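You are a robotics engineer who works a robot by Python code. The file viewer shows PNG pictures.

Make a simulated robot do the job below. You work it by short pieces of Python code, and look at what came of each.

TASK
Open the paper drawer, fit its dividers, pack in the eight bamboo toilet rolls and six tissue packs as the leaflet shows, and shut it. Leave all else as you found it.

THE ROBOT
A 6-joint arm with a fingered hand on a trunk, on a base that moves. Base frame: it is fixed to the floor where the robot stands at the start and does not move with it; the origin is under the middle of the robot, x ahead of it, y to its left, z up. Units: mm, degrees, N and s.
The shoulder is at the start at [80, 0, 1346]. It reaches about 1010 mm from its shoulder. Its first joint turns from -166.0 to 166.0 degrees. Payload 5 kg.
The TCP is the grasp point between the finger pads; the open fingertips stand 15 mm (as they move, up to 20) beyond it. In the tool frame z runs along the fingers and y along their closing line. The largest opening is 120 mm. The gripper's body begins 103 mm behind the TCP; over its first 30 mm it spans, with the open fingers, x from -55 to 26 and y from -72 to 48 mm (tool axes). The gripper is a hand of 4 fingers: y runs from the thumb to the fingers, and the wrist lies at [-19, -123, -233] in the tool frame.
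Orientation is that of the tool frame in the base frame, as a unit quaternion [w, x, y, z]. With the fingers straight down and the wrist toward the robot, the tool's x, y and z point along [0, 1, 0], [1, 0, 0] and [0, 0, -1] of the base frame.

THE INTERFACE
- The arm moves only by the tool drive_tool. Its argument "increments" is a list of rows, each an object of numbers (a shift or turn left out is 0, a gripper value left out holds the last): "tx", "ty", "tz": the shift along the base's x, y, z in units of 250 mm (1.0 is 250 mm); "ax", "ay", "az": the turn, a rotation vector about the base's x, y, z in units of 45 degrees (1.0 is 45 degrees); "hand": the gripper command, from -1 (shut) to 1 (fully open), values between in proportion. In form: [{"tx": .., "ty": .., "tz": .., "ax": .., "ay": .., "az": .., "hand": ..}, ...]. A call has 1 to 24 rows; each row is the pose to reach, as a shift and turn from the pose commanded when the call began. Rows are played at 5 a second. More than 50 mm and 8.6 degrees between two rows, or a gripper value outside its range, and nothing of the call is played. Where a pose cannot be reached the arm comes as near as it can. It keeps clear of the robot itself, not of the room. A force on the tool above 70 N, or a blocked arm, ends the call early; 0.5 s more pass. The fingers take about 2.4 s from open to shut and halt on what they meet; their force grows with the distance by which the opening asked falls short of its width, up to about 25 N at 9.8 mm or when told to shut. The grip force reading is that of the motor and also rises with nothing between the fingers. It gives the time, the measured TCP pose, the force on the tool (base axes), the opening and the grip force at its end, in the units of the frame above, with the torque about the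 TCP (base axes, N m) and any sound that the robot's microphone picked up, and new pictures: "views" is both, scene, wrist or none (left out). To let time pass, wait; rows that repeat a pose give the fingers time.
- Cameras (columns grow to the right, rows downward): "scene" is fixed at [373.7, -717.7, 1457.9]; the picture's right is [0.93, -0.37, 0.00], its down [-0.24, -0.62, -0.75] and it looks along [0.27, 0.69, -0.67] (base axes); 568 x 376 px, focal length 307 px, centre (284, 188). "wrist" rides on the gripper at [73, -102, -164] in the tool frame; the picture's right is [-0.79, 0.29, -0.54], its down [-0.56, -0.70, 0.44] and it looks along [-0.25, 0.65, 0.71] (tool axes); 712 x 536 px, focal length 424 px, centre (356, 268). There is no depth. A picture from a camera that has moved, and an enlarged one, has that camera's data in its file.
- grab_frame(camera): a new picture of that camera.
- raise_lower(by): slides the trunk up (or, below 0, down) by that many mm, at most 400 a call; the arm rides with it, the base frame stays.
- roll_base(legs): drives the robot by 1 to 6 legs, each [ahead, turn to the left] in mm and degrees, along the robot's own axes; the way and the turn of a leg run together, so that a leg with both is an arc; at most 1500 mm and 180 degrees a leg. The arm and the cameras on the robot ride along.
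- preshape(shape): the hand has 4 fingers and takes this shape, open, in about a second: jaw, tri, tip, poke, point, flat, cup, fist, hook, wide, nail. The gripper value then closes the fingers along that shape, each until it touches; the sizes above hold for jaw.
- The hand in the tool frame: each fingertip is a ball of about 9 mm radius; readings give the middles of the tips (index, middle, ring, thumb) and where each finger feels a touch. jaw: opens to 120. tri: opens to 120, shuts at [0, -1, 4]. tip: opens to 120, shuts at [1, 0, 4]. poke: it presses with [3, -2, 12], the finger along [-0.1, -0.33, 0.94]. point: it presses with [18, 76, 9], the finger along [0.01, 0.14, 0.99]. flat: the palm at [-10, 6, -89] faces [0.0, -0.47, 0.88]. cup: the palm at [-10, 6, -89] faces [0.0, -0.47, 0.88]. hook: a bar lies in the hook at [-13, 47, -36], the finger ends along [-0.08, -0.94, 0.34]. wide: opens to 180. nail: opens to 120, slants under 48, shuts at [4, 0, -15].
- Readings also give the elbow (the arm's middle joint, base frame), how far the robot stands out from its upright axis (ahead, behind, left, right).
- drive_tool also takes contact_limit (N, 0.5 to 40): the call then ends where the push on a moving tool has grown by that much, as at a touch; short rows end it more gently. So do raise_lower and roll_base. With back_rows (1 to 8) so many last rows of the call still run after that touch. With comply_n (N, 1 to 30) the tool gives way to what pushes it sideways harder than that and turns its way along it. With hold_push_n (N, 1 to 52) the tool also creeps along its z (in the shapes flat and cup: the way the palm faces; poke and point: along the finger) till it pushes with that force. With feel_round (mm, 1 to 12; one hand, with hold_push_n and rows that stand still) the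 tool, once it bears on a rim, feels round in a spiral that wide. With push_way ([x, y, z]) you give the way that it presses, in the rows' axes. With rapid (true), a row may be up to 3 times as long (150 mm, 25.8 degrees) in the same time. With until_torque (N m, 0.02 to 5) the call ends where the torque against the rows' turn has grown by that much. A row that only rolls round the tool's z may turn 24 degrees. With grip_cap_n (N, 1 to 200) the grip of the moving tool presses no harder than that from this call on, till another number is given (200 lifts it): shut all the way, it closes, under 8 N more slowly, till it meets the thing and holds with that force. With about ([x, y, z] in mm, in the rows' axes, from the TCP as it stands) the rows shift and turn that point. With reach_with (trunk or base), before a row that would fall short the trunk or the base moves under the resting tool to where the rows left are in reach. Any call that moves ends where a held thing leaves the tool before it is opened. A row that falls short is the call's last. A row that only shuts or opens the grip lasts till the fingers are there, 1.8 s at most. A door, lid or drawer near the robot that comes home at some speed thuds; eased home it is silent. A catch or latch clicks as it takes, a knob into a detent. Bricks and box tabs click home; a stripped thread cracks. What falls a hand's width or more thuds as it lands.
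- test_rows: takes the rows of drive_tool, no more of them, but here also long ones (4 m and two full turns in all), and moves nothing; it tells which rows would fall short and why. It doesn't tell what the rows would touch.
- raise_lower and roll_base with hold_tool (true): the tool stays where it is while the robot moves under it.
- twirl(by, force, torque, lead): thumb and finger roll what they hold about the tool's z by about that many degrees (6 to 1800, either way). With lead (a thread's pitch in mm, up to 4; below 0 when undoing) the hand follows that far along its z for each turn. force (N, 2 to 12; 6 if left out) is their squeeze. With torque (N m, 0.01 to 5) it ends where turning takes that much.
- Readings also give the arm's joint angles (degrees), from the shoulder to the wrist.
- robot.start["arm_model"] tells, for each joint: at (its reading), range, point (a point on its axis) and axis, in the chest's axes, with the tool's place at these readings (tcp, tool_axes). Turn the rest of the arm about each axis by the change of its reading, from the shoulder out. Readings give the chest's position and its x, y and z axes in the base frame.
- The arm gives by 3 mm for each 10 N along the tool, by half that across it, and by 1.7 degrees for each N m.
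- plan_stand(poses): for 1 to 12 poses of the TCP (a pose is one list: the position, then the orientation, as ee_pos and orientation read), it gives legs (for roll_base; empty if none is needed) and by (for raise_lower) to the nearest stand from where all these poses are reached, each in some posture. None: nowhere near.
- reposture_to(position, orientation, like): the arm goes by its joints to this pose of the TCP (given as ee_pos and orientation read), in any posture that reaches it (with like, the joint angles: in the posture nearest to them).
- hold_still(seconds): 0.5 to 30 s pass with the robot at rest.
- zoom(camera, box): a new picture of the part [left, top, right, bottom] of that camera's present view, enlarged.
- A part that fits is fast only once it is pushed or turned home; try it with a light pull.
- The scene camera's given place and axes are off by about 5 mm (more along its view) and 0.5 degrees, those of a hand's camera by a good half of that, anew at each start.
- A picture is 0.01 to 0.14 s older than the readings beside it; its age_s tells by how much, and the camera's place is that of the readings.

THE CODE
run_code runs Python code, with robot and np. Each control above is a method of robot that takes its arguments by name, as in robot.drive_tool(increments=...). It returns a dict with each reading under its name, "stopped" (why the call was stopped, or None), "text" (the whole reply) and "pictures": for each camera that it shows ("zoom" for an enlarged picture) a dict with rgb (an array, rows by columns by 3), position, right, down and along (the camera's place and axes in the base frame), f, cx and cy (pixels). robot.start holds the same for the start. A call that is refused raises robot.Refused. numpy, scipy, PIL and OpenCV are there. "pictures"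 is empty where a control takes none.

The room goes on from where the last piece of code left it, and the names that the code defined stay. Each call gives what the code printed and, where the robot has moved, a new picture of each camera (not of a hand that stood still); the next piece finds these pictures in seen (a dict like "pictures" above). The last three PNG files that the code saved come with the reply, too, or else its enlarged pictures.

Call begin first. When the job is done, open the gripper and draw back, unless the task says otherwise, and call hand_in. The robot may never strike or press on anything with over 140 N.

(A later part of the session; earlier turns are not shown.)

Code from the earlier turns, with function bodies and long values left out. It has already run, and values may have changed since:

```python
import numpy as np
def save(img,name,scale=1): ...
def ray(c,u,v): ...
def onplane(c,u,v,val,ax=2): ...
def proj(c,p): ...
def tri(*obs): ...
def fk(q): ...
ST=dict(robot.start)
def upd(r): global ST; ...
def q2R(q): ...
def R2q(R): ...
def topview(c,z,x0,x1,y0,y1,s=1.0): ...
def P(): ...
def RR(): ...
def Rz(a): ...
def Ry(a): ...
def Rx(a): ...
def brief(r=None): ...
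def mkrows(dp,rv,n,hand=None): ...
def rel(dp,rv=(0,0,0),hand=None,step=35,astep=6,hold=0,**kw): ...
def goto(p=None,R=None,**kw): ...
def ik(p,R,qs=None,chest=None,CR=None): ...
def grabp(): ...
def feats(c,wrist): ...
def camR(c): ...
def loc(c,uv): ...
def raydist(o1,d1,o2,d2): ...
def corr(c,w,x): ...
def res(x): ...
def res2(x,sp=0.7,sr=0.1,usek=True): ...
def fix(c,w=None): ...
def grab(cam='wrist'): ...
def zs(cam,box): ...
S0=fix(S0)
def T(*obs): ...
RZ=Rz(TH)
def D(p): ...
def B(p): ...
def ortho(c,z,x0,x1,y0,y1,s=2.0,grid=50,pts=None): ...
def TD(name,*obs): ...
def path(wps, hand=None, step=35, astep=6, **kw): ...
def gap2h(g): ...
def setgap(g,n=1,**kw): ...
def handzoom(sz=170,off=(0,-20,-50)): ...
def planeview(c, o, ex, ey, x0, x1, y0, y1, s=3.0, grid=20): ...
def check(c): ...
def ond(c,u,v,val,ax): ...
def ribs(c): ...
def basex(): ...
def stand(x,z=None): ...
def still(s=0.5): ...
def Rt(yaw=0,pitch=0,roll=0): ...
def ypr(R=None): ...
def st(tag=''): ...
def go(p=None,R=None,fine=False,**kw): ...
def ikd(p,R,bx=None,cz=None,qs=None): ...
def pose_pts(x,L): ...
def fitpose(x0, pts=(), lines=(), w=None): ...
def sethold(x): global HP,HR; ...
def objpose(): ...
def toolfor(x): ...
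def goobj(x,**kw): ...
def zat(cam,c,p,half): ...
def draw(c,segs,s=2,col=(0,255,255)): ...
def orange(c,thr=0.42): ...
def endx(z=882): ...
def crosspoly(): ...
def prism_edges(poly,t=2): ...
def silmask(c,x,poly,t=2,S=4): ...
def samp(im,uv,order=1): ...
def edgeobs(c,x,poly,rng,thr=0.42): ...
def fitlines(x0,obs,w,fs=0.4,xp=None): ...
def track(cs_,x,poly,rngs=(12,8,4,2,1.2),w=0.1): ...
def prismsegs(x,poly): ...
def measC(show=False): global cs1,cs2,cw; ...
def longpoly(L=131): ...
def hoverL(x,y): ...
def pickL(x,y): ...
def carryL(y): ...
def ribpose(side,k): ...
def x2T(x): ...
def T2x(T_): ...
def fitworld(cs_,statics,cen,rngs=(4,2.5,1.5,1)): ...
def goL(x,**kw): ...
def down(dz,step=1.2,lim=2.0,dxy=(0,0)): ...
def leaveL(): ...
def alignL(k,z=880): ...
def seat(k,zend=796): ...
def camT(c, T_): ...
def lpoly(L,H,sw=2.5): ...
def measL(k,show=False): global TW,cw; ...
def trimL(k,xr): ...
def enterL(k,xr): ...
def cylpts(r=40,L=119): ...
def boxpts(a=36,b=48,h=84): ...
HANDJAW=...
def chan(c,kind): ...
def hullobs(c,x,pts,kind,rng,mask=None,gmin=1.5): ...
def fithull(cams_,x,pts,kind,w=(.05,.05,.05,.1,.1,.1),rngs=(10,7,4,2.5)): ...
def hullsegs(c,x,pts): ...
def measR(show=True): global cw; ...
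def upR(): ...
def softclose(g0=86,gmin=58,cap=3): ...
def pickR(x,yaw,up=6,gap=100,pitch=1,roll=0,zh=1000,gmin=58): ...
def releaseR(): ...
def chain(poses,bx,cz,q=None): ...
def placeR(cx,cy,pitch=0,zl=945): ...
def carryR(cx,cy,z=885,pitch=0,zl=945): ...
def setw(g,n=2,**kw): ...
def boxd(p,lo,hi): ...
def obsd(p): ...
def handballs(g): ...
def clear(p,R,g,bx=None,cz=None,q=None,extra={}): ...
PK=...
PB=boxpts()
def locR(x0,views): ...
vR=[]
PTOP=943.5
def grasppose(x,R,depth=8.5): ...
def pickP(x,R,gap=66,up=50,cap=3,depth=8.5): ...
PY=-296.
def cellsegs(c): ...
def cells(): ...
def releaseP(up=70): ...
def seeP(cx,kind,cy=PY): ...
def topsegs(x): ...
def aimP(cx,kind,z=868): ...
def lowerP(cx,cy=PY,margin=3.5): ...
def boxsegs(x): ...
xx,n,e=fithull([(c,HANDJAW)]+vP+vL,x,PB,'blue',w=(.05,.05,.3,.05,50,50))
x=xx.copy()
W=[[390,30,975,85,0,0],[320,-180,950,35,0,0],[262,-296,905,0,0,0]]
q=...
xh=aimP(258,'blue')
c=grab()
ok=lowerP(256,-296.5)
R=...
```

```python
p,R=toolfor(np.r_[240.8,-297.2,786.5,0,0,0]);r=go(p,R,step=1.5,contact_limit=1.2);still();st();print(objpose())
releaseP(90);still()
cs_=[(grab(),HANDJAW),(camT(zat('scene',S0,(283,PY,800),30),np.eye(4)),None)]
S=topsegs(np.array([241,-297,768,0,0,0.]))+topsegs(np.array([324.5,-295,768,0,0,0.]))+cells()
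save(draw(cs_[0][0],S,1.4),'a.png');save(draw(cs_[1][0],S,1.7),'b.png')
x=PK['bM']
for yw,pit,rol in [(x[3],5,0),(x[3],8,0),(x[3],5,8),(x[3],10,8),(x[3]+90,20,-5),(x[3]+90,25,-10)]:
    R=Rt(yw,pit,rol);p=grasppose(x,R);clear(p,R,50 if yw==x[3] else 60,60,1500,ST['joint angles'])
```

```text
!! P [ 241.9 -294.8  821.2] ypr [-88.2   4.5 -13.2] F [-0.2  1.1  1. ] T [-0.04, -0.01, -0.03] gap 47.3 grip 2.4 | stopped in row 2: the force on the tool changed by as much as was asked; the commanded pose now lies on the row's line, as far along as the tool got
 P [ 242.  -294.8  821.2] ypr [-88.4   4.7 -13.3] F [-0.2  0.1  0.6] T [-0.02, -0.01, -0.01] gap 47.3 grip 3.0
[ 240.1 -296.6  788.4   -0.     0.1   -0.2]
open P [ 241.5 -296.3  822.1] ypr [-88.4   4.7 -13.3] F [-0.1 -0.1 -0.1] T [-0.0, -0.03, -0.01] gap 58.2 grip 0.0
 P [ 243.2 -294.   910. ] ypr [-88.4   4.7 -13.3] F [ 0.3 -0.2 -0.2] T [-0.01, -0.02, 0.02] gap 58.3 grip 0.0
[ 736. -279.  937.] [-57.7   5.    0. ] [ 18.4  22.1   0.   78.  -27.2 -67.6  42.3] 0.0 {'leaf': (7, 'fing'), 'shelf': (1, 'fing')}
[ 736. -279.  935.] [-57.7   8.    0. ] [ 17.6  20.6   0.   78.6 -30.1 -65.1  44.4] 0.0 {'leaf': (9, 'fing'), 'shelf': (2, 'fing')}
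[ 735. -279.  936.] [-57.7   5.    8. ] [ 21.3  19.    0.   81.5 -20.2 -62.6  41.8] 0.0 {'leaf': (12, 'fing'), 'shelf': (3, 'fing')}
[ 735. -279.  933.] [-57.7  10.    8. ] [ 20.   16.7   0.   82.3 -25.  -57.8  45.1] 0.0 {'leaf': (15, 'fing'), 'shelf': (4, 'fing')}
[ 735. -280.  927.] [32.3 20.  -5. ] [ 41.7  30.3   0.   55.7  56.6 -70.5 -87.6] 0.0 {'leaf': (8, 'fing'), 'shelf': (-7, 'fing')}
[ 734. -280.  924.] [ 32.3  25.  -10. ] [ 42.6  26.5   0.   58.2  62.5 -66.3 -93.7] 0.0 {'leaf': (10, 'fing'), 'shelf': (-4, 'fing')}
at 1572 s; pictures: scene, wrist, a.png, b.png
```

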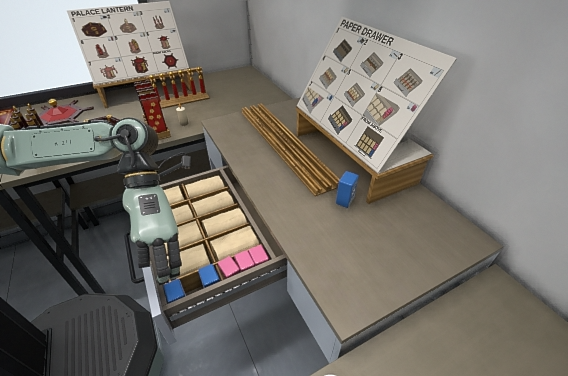

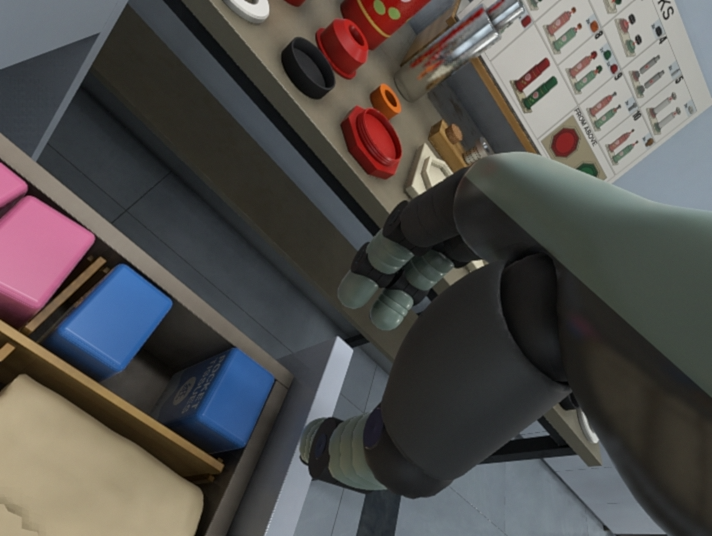

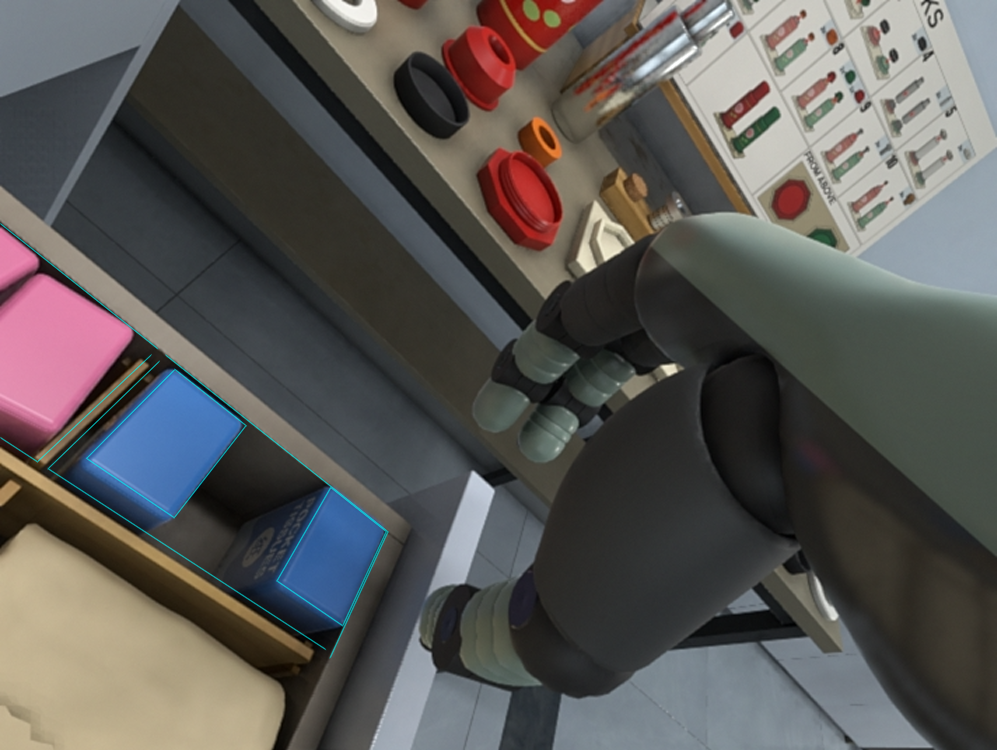

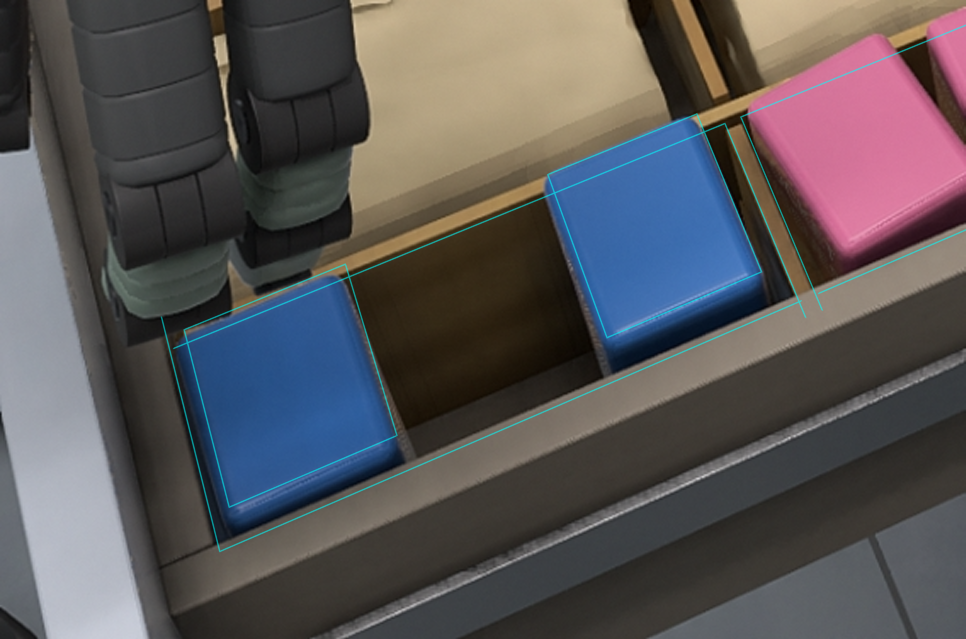

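```python
x=PK['bM']
for yw,pit,rol in [(-58,8,16),(-58,14,20),(-64,8,12),(-64,10,16),(-68,8,12)]:
    R=Rt(yw,pit,rol);p=grasppose(x,R);clear(p,R,50,60,1500,ST['joint angles']);clear(p+[0,0,25],R,50,60,1500,ST['joint angles'])
go((330,-296,1040),Rt(-64,5,5),step=25,astep=7)
stand(60)
upd(robot.raise_lower(by=float(1500-ST['chest position'][2]),hold_tool=True));st();print(basex(),ST['joint angles'])
vM=[]
for p,R in [((650,-300,1030),Rt(-50,0,10)),((660,-340,1020),Rt(0,-5,5)),((690,-290,1020),Rt(-64,8,14))]:
    clear(p,R,58,basex(),None,ST['joint angles'])
    go(p,R,step=20,astep=6);still();vM.append((grab(),HANDJAW))
cs_=vM+vR+[(camT(zat('scene',S0,x[:3],22),np.eye(4)),None)]
xx,n,e=fithull(cs_,x,PB,'blue',w=(.05,.05,.3,.05,50,50));print(x,xx,n,e)
SH=[(B(np.array(a,float)),B(np.array(b,float))) for a,b in [((782,-327,971),(782,-100,971)),((782,-327,971),(900,-327,971))]]
ims=[draw(c,hullsegs(c,xx,PB)+SH,1) for c,_ in vM];save(np.hstack(ims[:2]),'a.png');save(ims[2],'b.png')
```

```text
[ 735. -279.  932.] [-58.   8.  16.] [ 23.6  14.9   0.   84.1 -15.4 -53.8  42.6] 0.0 {'leaf': (18, 'fing'), 'shelf': (6, 'fing')}
[ 735. -279.  957.] [-58.   8.  16.] [ 23.6  15.2   0.   87.9 -14.7 -57.8  41.3] 0.0 {'leaf': (13, 'fing'), 'shelf': (7, 'fing')}
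[ 734. -279.  928.] [-58.  14.  20.] [ 23.8  11.3   0.   84.5 -17.1 -43.6  45.1] 0.0 {'leaf': (21, 'fing'), 'shelf': (8, 'fing')}
[ 734. -279.  953.] [-58.  14.  20.] [ 23.8  11.4   0.   88.6 -15.9 -47.6  43.5] 0.0 {'leaf': (16, 'fing'), 'shelf': (10, 'fing')}
[ 735. -279.  933.] [-64.   8.  12.] [ 20.   16.9   0.   82.2 -25.3 -59.6  52.1] 0.0 {'leaf': (20, 'fing'), 'shelf': (8, 'fing')}
[ 735. -279.  958.] [-64.   8.  12.] [ 20.   17.2   0.   86.  -24.3 -63.3  50.2] 0.0 {'leaf': (16, 'fing'), 'shelf': (10, 'fing')}
[ 735. -279.  931.] [-64.  10.  16.] [ 20.9  14.6   0.   83.5 -24.3 -54.3  53.4] 0.0 {'leaf': (23, 'fing'), 'shelf': (10, 'fing')}
[ 735. -279.  956.] [-64.  10.  16.] [ 20.9  14.8   0.   87.3 -23.2 -58.1  51.4] 0.0 {'leaf': (18, 'fing'), 'shelf': (11, 'fing')}
[ 735. -279.  933.] [-68.   8.  12.] [ 18.8  17.6   0.   81.2 -28.8 -61.7  57.6] 0.0 {'leaf': (23, 'fing'), 'shelf': (11, 'fing')}
[ 735. -279.  958.] [-68.   8.  12.] [ 18.8  17.9   0.   85.  -27.8 -65.3  55.4] 0.0 {'leaf': (19, 'fing'), 'shelf': (12, 'fing')}
 P [ 603.7 -296.6 1042.7] ypr [-63.7   5.    5.1] F [-0.2 -0.2 -0.5] T [0.01, -0.01, -0.03] gap 58.3 grip 0.1
59.19573509354321 [27.1, 9.4, 0.0, 114.4, -19.9, -86.0, 32.6]
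[ 650 -300 1030] [-50.  -0.  10.] [ 32.5  15.1   0.  105.4  -2.8 -82.4  20.2] 0.0 {}
[ 660 -340 1020] [ 0. -5.  5.] [ 42.3  29.8   0.   82.7  24.1 -90.3 -35.6] 0.0 {}
[ 690 -290 1020] [-64.   8.  14.] [ 24.1  13.1   0.  102.2 -18.6 -72.   42.3] 0.0 {}
[ 736.2 -279.3  902.2  -57.7    0.    -0. ] [ 735.9 -279.2  902.6  -57.9   -0.    -0. ] 284 0.47
at 1584 s; pictures: scene, wrist, a.png, b.png
```

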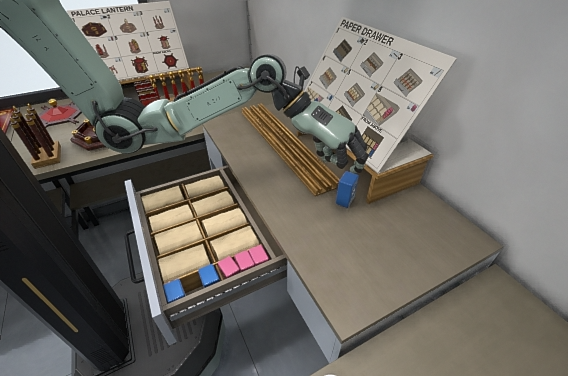

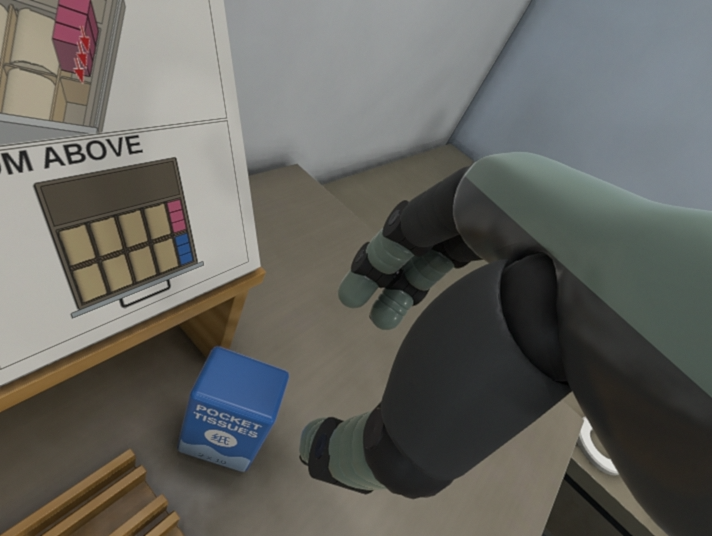

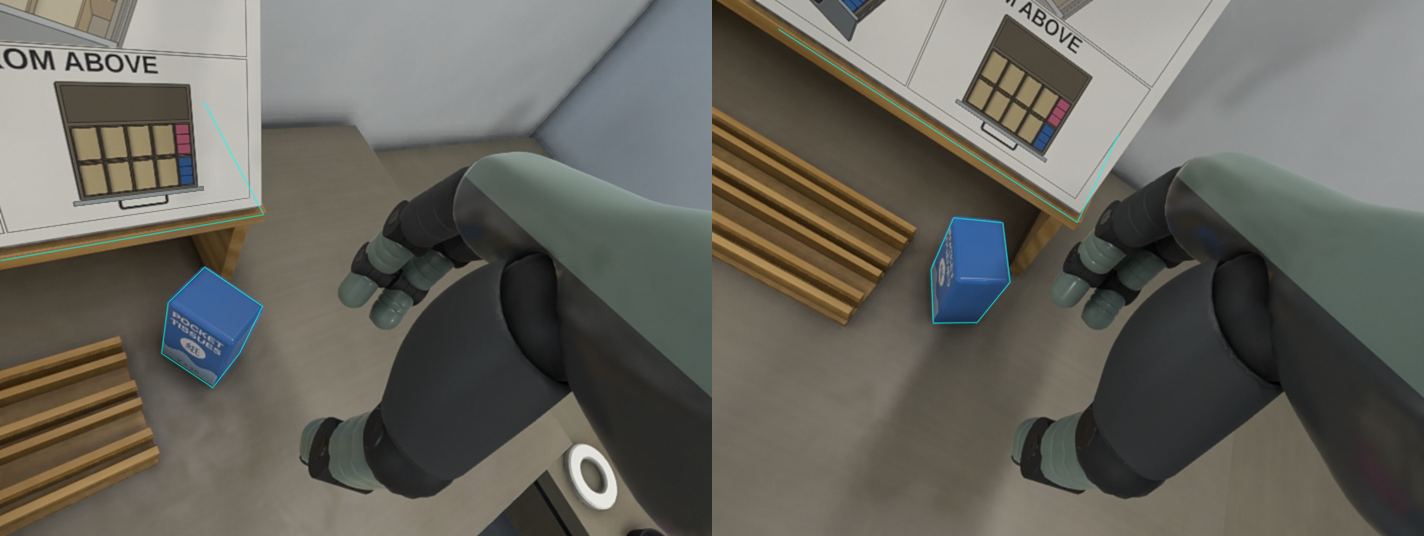

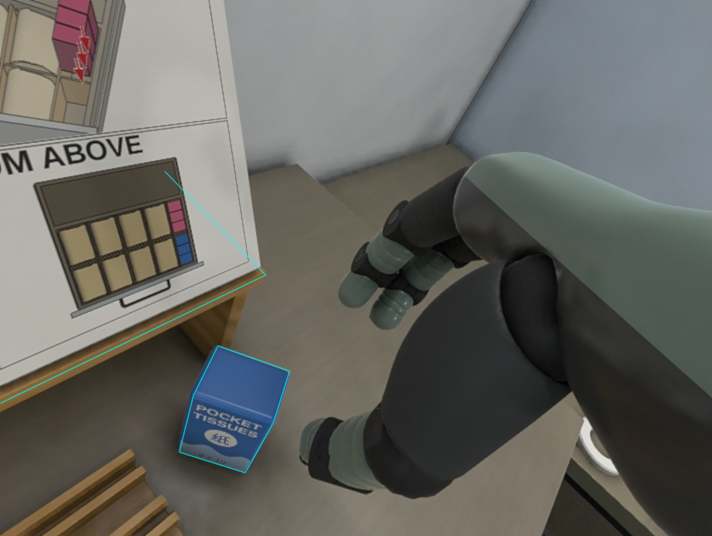

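```python
x=xx.copy();R=Rt(x[3]-2,6,14)
v=np.array([np.cos(np.radians(x[3]+90)),np.sin(np.radians(x[3]+90)),0])
p=grasppose(x,R,9)-4*v
clear(p,R,52,basex(),None,ST['joint angles'])
go(p+[-10,0,55],R,step=12,hand=gap2h(52));go(p+[0,0,32],R,step=6,fine=True);st()
r=go(p,R,step=2.5,contact_limit=1.5);still();st();assert not r['stopped']
softclose(48,24,3)
sethold(np.array([x[0],x[1],PTOP-42,x[3],0,0.]))
rel((0,0,8),step=2);still(1.5);st('lifted')
save(zat('scene',S0,(x[0],x[1],930),24)['rgb'],'b.png',1.5)
```

```text
[ 731. -281.  933.] [-59.9   6.   14. ] [ 23.1  16.2   0.   83.5 -17.3 -57.9  44.4] 0.0 {'leaf': (21, 'fing'), 'shelf': (9, 'fing')}
 P [ 730.9 -282.5  963.6] ypr [-60.1   6.1  14. ] F [ 0.2 -0.1  0.4] T [-0.01, 0.0, 0.03] gap 52.8 grip 0.2
 P [ 731.2 -281.6  934.6] ypr [-60.1   6.1  14. ] F [ 0.2 -0.1  0. ] T [0.01, -0.01, 0.0] gap 52.8 grip 0.0
closed at cmd 32 P [ 731.1 -281.6  934.6] ypr [-60.1   6.1  14. ] F [-0.2  0.1  0. ] T [0.0, 0.02, -0.01] gap 36.1 grip 2.5
    [26.1, 27.0, -6.3, -27.4]
lifted P [ 731.1 -281.5  941.6] ypr [-60.1   6.1  14. ] F [ 0.2 -0.3 -0.4] T [-0.02, 0.02, 0.01] gap 36.1 grip 2.9
at 1602 s; pictures: scene, wrist, b.png
```

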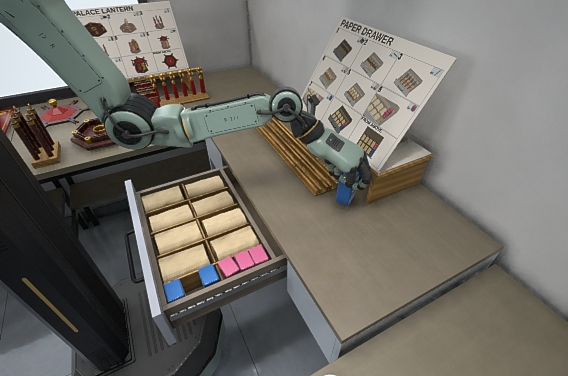

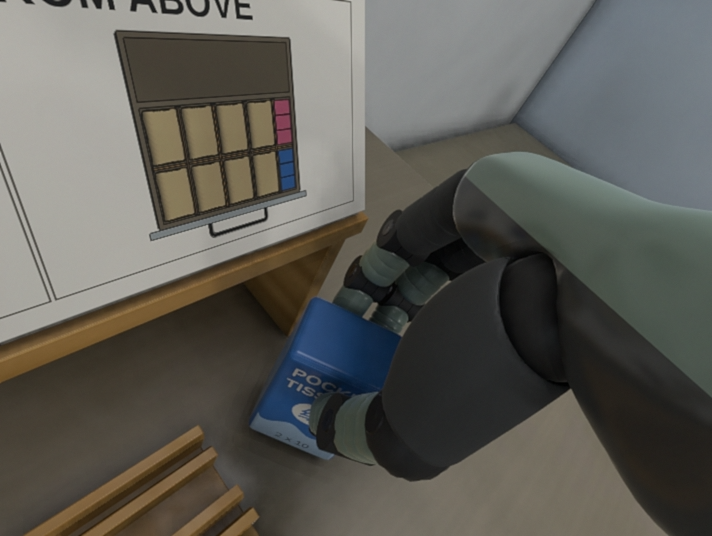

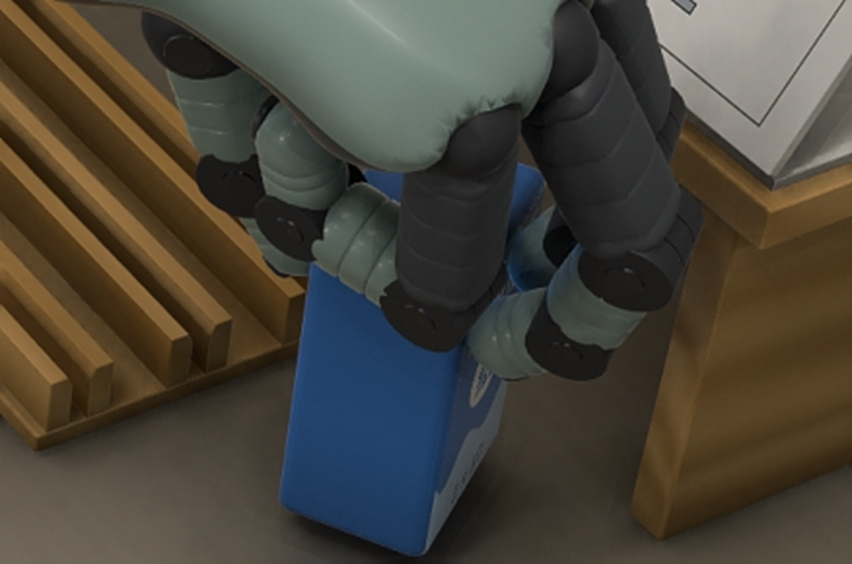

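```python
goobj([700,-310,915,-58,0,0],step=8);goobj([620,-380,915,0,0,0],step=12,astep=5)
goobj([620,-380,906,0,0,0],step=3,fine=True)
r=rel((0,0,-6.5),step=1,contact_limit=1.0);still();st();print(objpose())
releaseP(75)
vM=[];still();vM.append((grab(),HANDJAW))
for p,R in [((560,-380,1020),Rt(-45,0,5)),((570,-370,1015),Rt(-88,3,0))]:
    go(p,R,step=20,astep=6);still();vM.append((grab(),HANDJAW))
x=np.array([620,-380,902,0,0,0.])
cs_=vM+[(camT(zat('scene',S0,x[:3],24),np.eye(4)),None)]
xx,n,e=fithull(cs_,x,PB,'blue',w=(.05,.05,.3,.05,50,50));print(xx,n,e)
ims=[draw(c,hullsegs(c,xx,PB),1) for c,_ in cs_];save(np.hstack(ims[1:3]),'a.png');save(ims[3],'b.png',1.3)
```

```text
P [ 618.2 -384.2  933.3] ypr [-2.2  6.  13.9] F [-0.1  0.1  0.5] T [0.02, 0.06, -0.02] gap 36.1 grip 3.1
[ 618.6 -378.9  900.2   -0.     0.2   -0.1]
open P [ 618.  -384.6  935.7] ypr [-2.2  6.  13.9] F [ 0.1  0.1 -0.1] T [-0.03, -0.02, 0.0] gap 46.4 grip 0.1
 P [ 619.3 -385.  1009.5] ypr [-2.2  6.  13.9] F [0.1 0.3 0.3] T [0.02, -0.02, -0.02] gap 46.4 grip 0.1
[ 618.8 -378.2  901.    -0.7   -0.     0. ] 168 0.42
at 1624 s; pictures: scene, wrist, a.png, b.png
```

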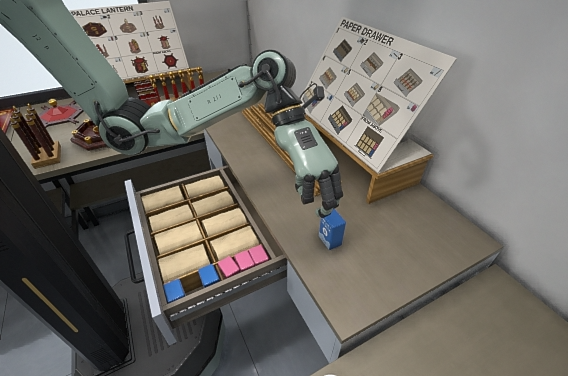

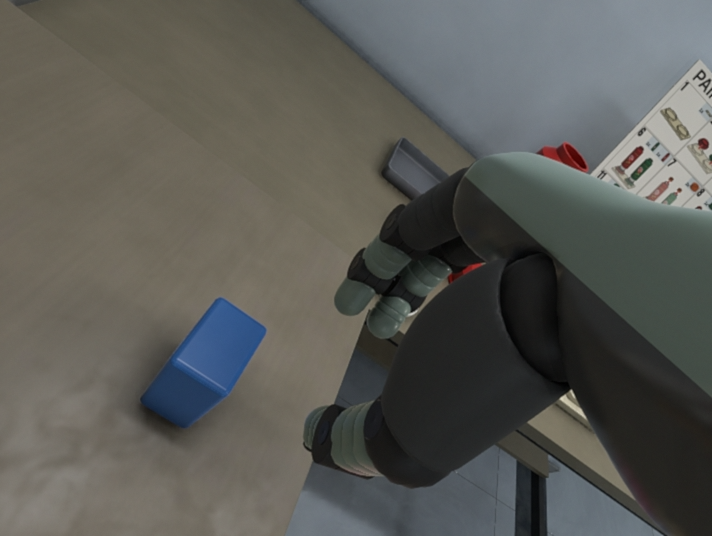

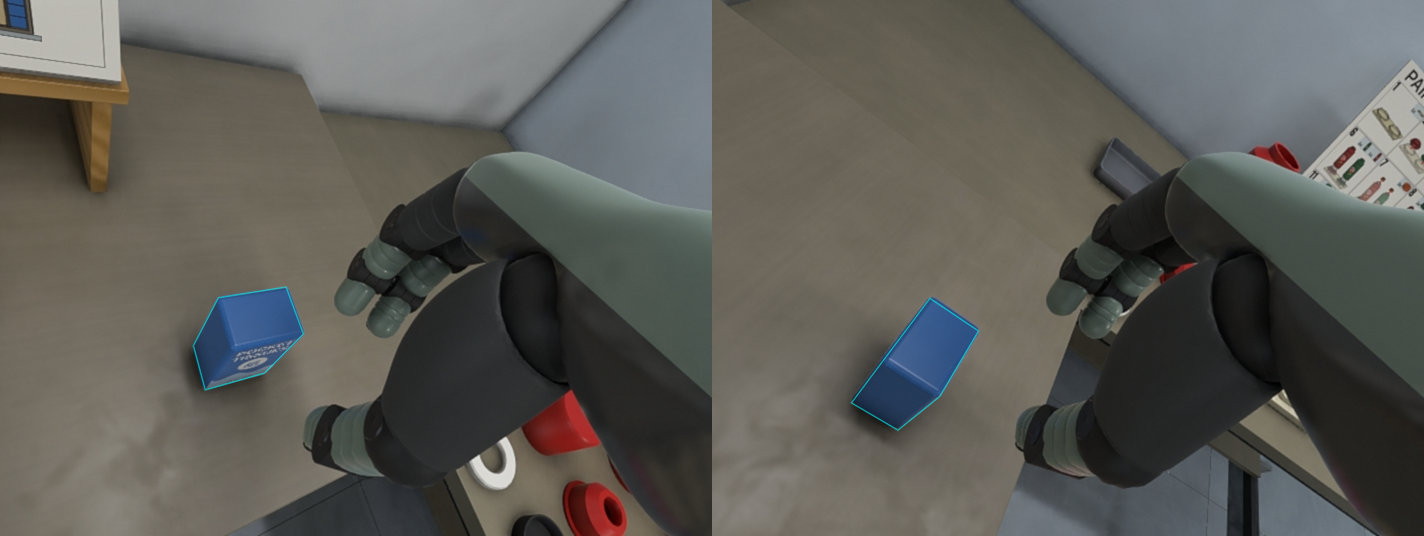

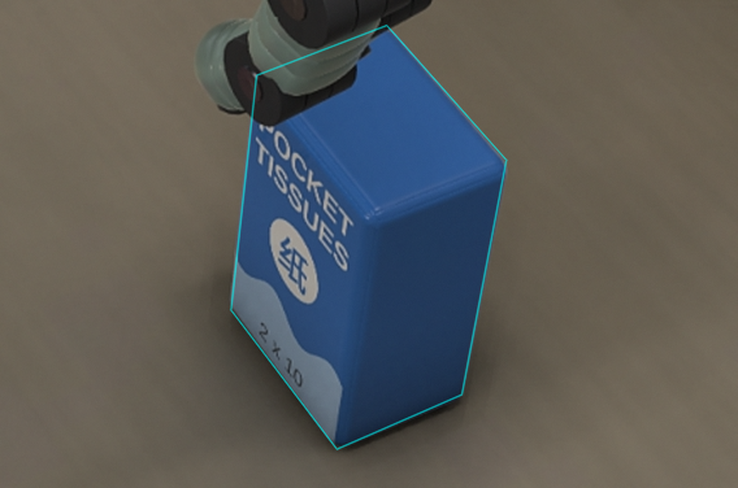

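```python
x=xx.copy();R=Rt(x[3]-90,5,0)
pickP(x,R,gap=64,depth=8.5)
go(D(P())+[0,0,25],None,step=8);go((540,-340,975),None,step=15)
stand(-190)
upd(robot.raise_lower(by=float(1552-ST['chest position'][2]),hold_tool=True));st()
goobj([285,-300,915,0,0,0],step=12,astep=5)
xh=aimP(282,'blue')
c=grab();save(draw(c,boxsegs(xh),3)[750:1500,550:1400],'c.png')
```

```text
down P [ 617.9 -376.9  937.6] ypr [-91.2   5.1   0.2] F [-0.3 -0.   0.2] T [0.01, -0.01, -0.02] gap 61.2 grip 0.1
closed at cmd 44 P [ 617.9 -376.9  937.6] ypr [-91.2   5.1   0.2] F [-0.3  0.1  0.4] T [0.02, -0.03, -0.01] gap 49.3 grip 3.4
    [33.9, 34.7, -7.6, -33.6]
lifted P [ 619.8 -377.2  944.8] ypr [-91.2   5.1   0.2] F [ 0.1  0.  -0.5] T [-0.01, 0.0, 0.02] gap 49.3 grip 3.1
 P [ 289.  -340.3  974. ] ypr [-91.2   4.9   0. ] F [0.1 0.6 0.1] T [-0.03, -0.02, -0.03] gap 49.3 grip 2.6
 P [ 282.5 -295.4  904.7] ypr [-90.1   5.2   0.3] F [ 0.4 -0.2 -0.1] T [0.02, -0.03, -0.01] gap 49.3 grip 3.5
[ 283.4 -296.7  868.6    0.3   -0.1   -0.1] [ 283.  -294.7  868.1   -1.     7.    -0.8] 52 0.48
at 1652 s; pictures: scene, wrist, a.png, b.png, c.png
```

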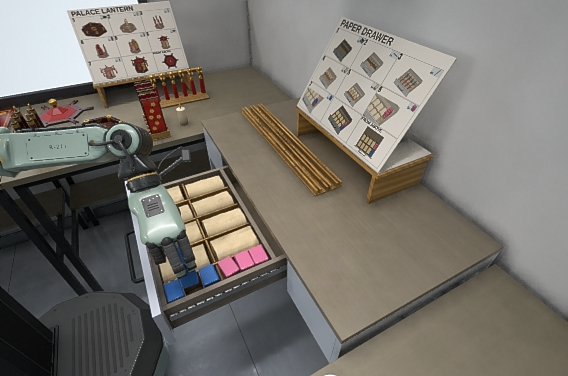

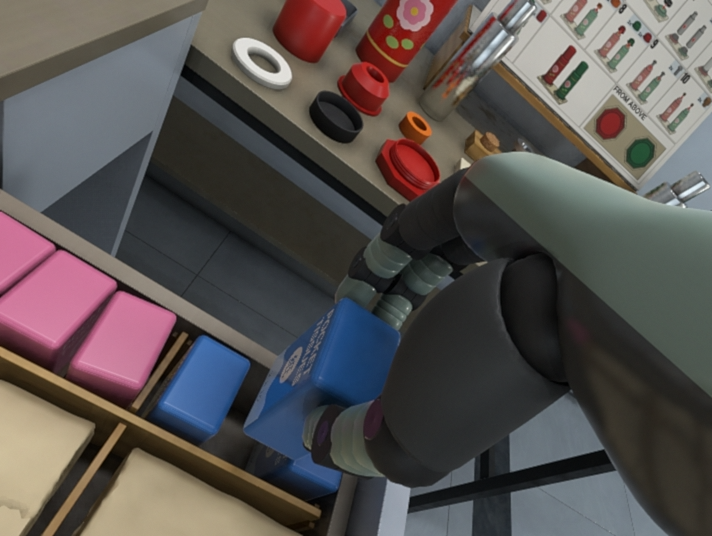

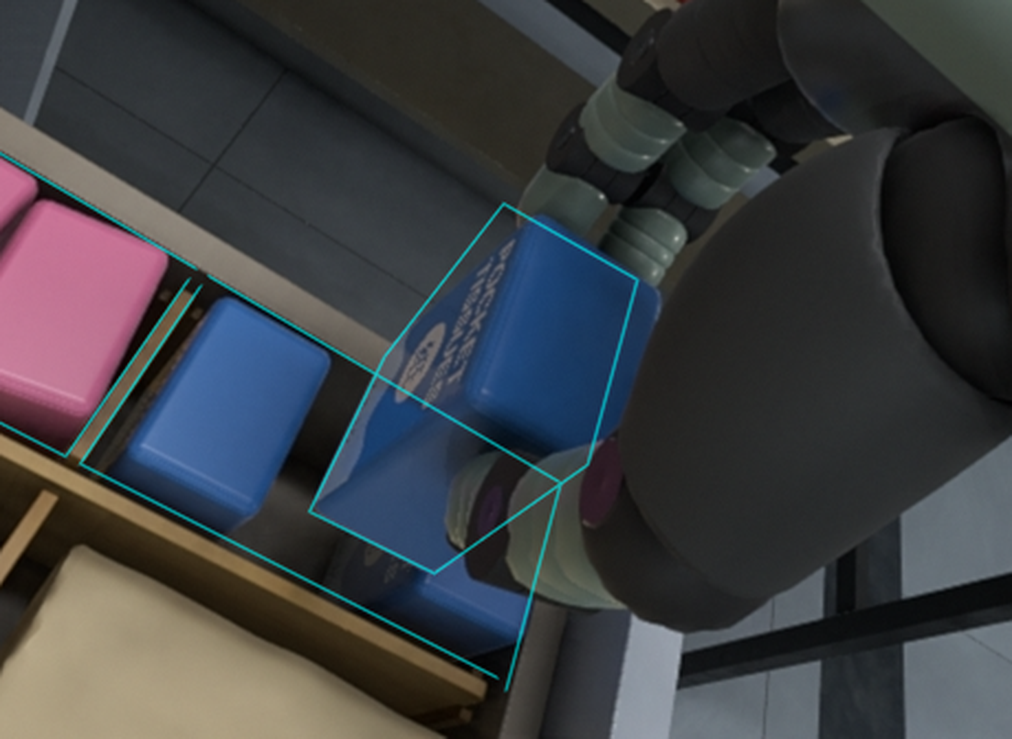

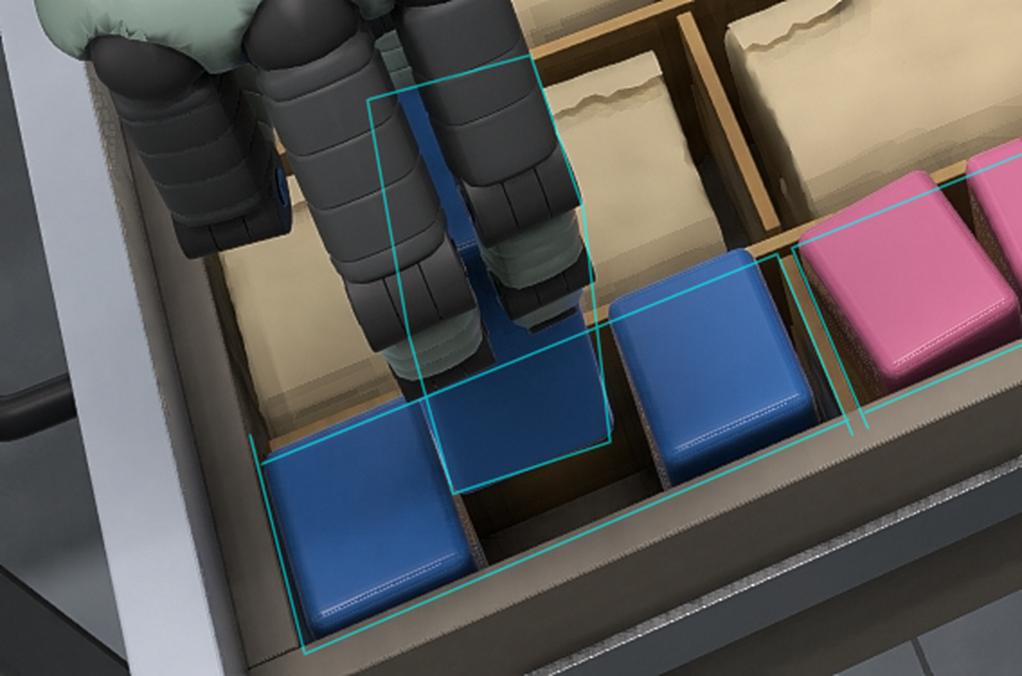

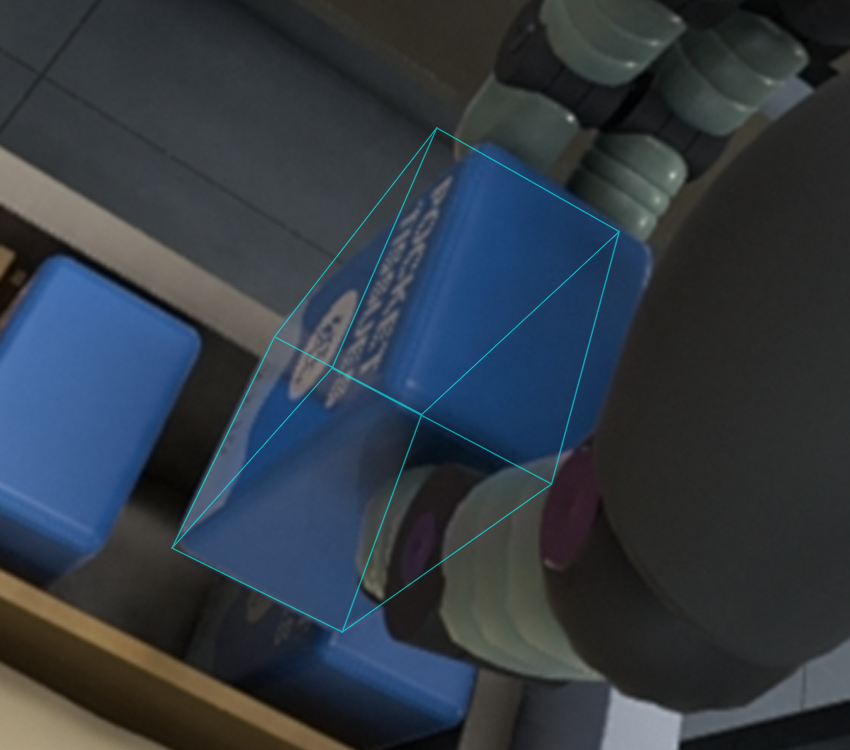

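```python
from scipy.optimize import least_squares
cw=grab();cz_=camT(zat('scene',S0,(282,PY,845),34),np.eye(4))
obs=[(cw,(18,-24,42),(345.7,296.7)),(cw,(-18,-24,42),(402.3,335)),(cw,(18,24,42),(318.3,380)),(cw,(18,24,-42),(241.7,432.7)),(cw,(18,-24,-42),(275.3,363.3)),
     (cz_,(-18,-24,-42),(453/1.8,494/1.8)),(cz_,(18,-24,-42),(614/1.8,434/1.8))]
x0=objpose()
def res(x): return np.r_[np.concatenate([(proj(c,pose_pts(x,np.array([p],float))[0])-np.array(u))*(1 if c is cw else .6) for c,p,u in obs]),(x-x0)*[.3,.3,.3,.4,.3,.4]]
s=least_squares(res,x0);xh=s.x;print(x0,xh,np.round(s.fun,1))
save(draw(cw,boxsegs(xh),3)[750:1500,550:1400],'a.png');save(draw(cz_,boxsegs(xh)+topsegs(np.array([240,-297.5,768,0,0,0.]))+topsegs(np.array([324.3,-295,768,0,0,0.])),1.8),'b.png')
```

```text
[ 283.4 -296.7  868.6    0.3   -0.1   -0.1] [ 278.6 -294.8  869.4    0.1    0.8    0.6] [ 0.5  1.5 -0.1 -0.1 -0.6 -1.   0.6  0.6 -0.5 -1.3  1.   0.5 -1.3 -0.8 -1.5  0.6  0.2 -0.1  0.2  0.3]
at 1652 s; pictures: a.png, b.png
```

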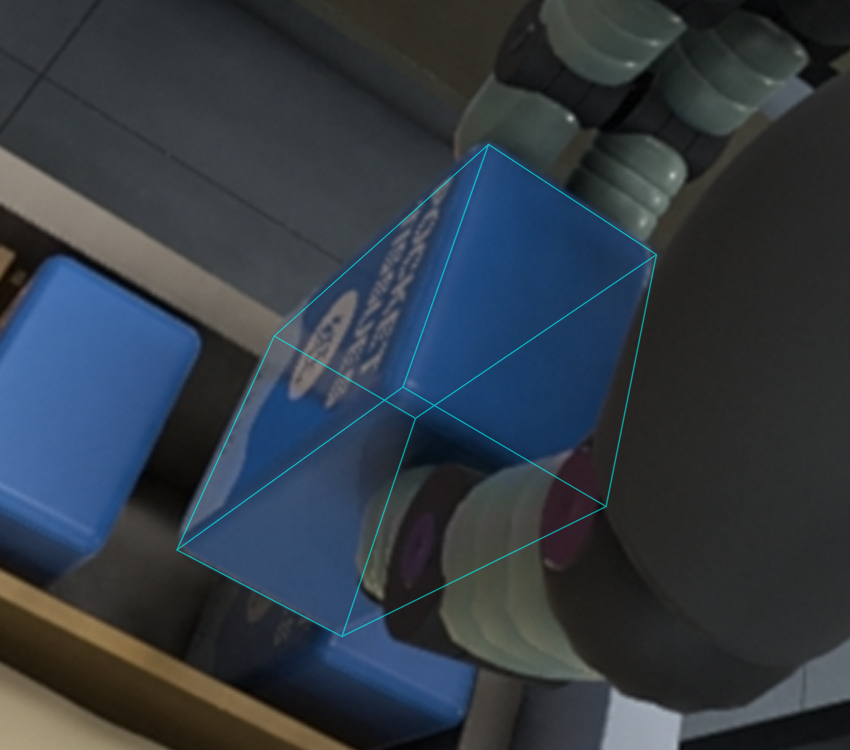

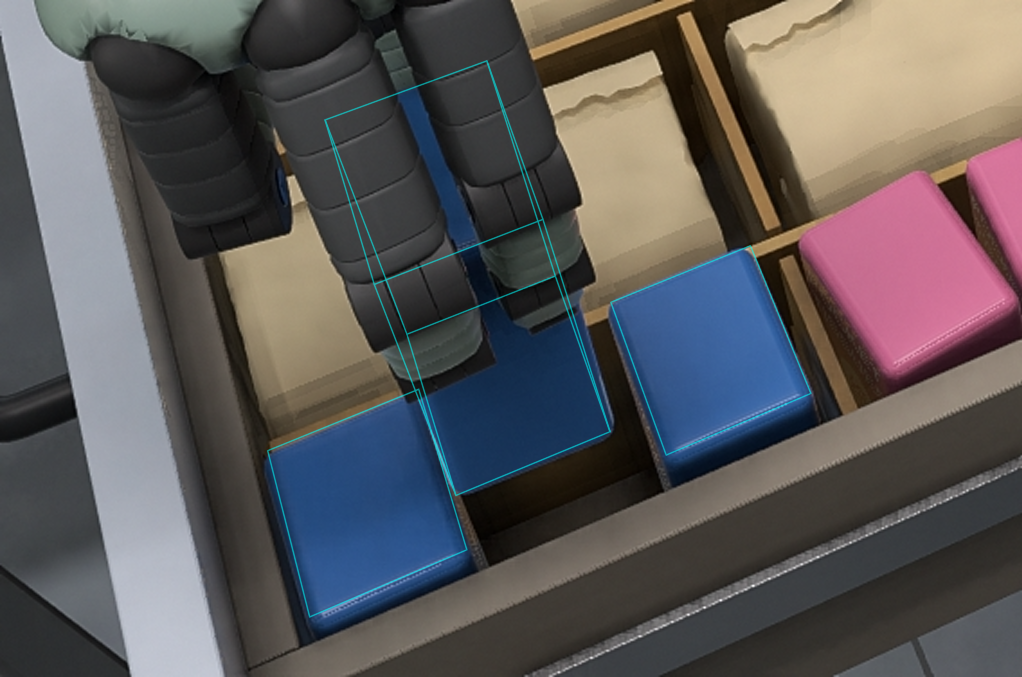

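```python
sethold(xh)
dB=lambda d: RZ@np.array(d,float)
rel(dB((4.0,-1.0,-12)),step=4);still();st()
cz_=camT(zat('scene',S0,(282,PY,835),30),np.eye(4));save(draw(cz_,boxsegs(np.r_[282.3,-295.8,857.4,0,0,0]),1.7),'a.png')
for dz in (-20,-35):
    r=rel((0,0,dz),step=2.5,contact_limit=1.4);still();st()
    if r['stopped']: break
if not r['stopped']:
    r=rel((0,0,818.5-D(P())[2]),step=2,contact_limit=1.4);still();st()
print(objpose())
save(zat('scene',S0,(282,PY,800),30)['rgb'],'b.png',1.5)
```

```text
P [ 285.5 -296.4  892.9] ypr [-90.3   5.2   0.3] F [ 0.1 -0.3 -0.1] T [0.01, 0.01, 0.02] gap 49.3 grip 3.2
 P [ 286.9 -295.5  873.7] ypr [-90.3   5.2   0.3] F [ 0.1 -0.3  0.1] T [0.03, -0.0, 0.01] gap 49.3 grip 3.0
 P [ 286.3 -296.7  837.7] ypr [-90.3   5.2   0.3] F [-0.2 -0.1 -0.3] T [0.0, 0.0, 0.02] gap 49.3 grip 3.0
 P [ 287.5 -296.7  818.4] ypr [-90.3   5.2   0.3] F [-0.1 -0.4 -0.5] T [0.01, -0.01, -0.01] gap 49.3 grip 3.1
[ 283.6 -296.1  783.1   -0.     0.8    0.6]
at 1663 s; pictures: scene, wrist, a.png, b.png
```

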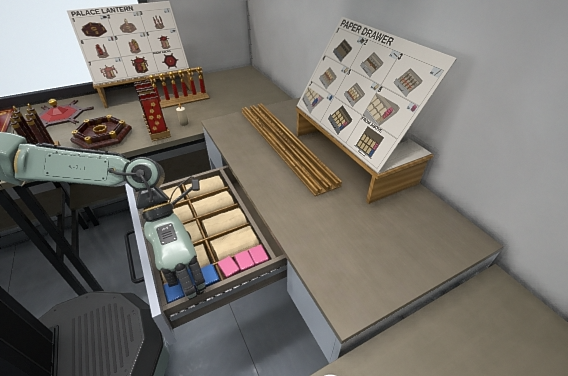

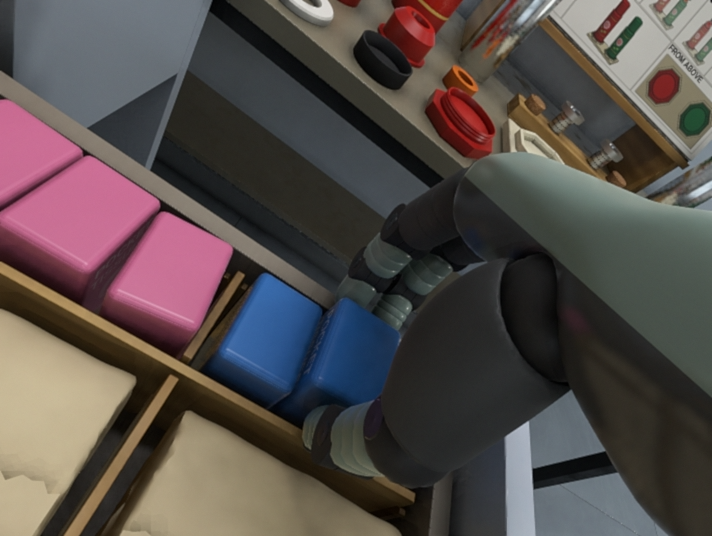

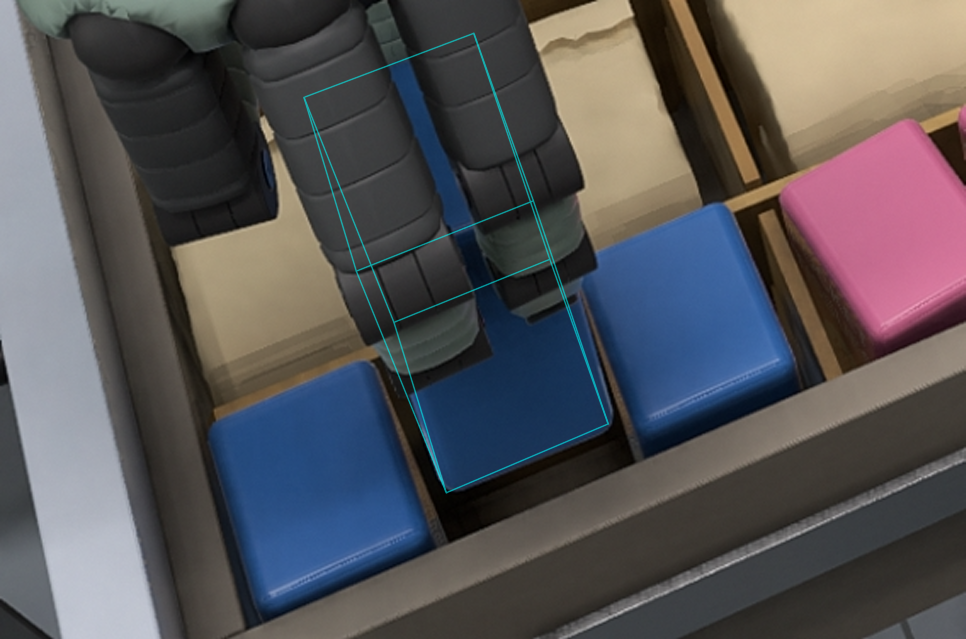

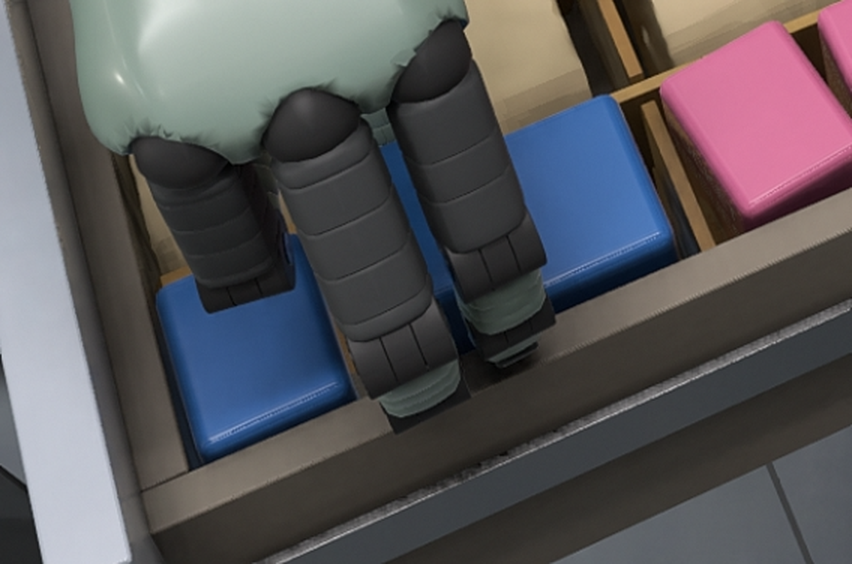

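```python
releaseP(90)
fin=[]
for p,R in [((300,-260,1030),Rt(-45,-5,0)),((280,-130,1060),Rt(-10,-10,0))]:
    go(p,R,step=20,astep=6);still();fin.append(grab())
go((300,100,1060),Rt(0,-10,0),step=25);still()
save(np.hstack([c['rgb'] for c in fin]),'a.png')
save(zs('scene',[118,160,310,320])['rgb'],'b.png',2)
```

```text
open P [ 287.4 -296.6  818.5] ypr [-90.3   5.2   0.3] F [-0.1 -0.1  0.1] T [0.0, 0.0, 0.0] gap 59.7 grip 0.1
 P [ 286.3 -296.8  908.2] ypr [-90.3   5.2   0.3] F [-0.9 -0.4 -0.2] T [0.0, 0.01, 0.0] gap 59.7 grip 0.1
at 1678 s; pictures: scene, wrist, a.png, b.png
```

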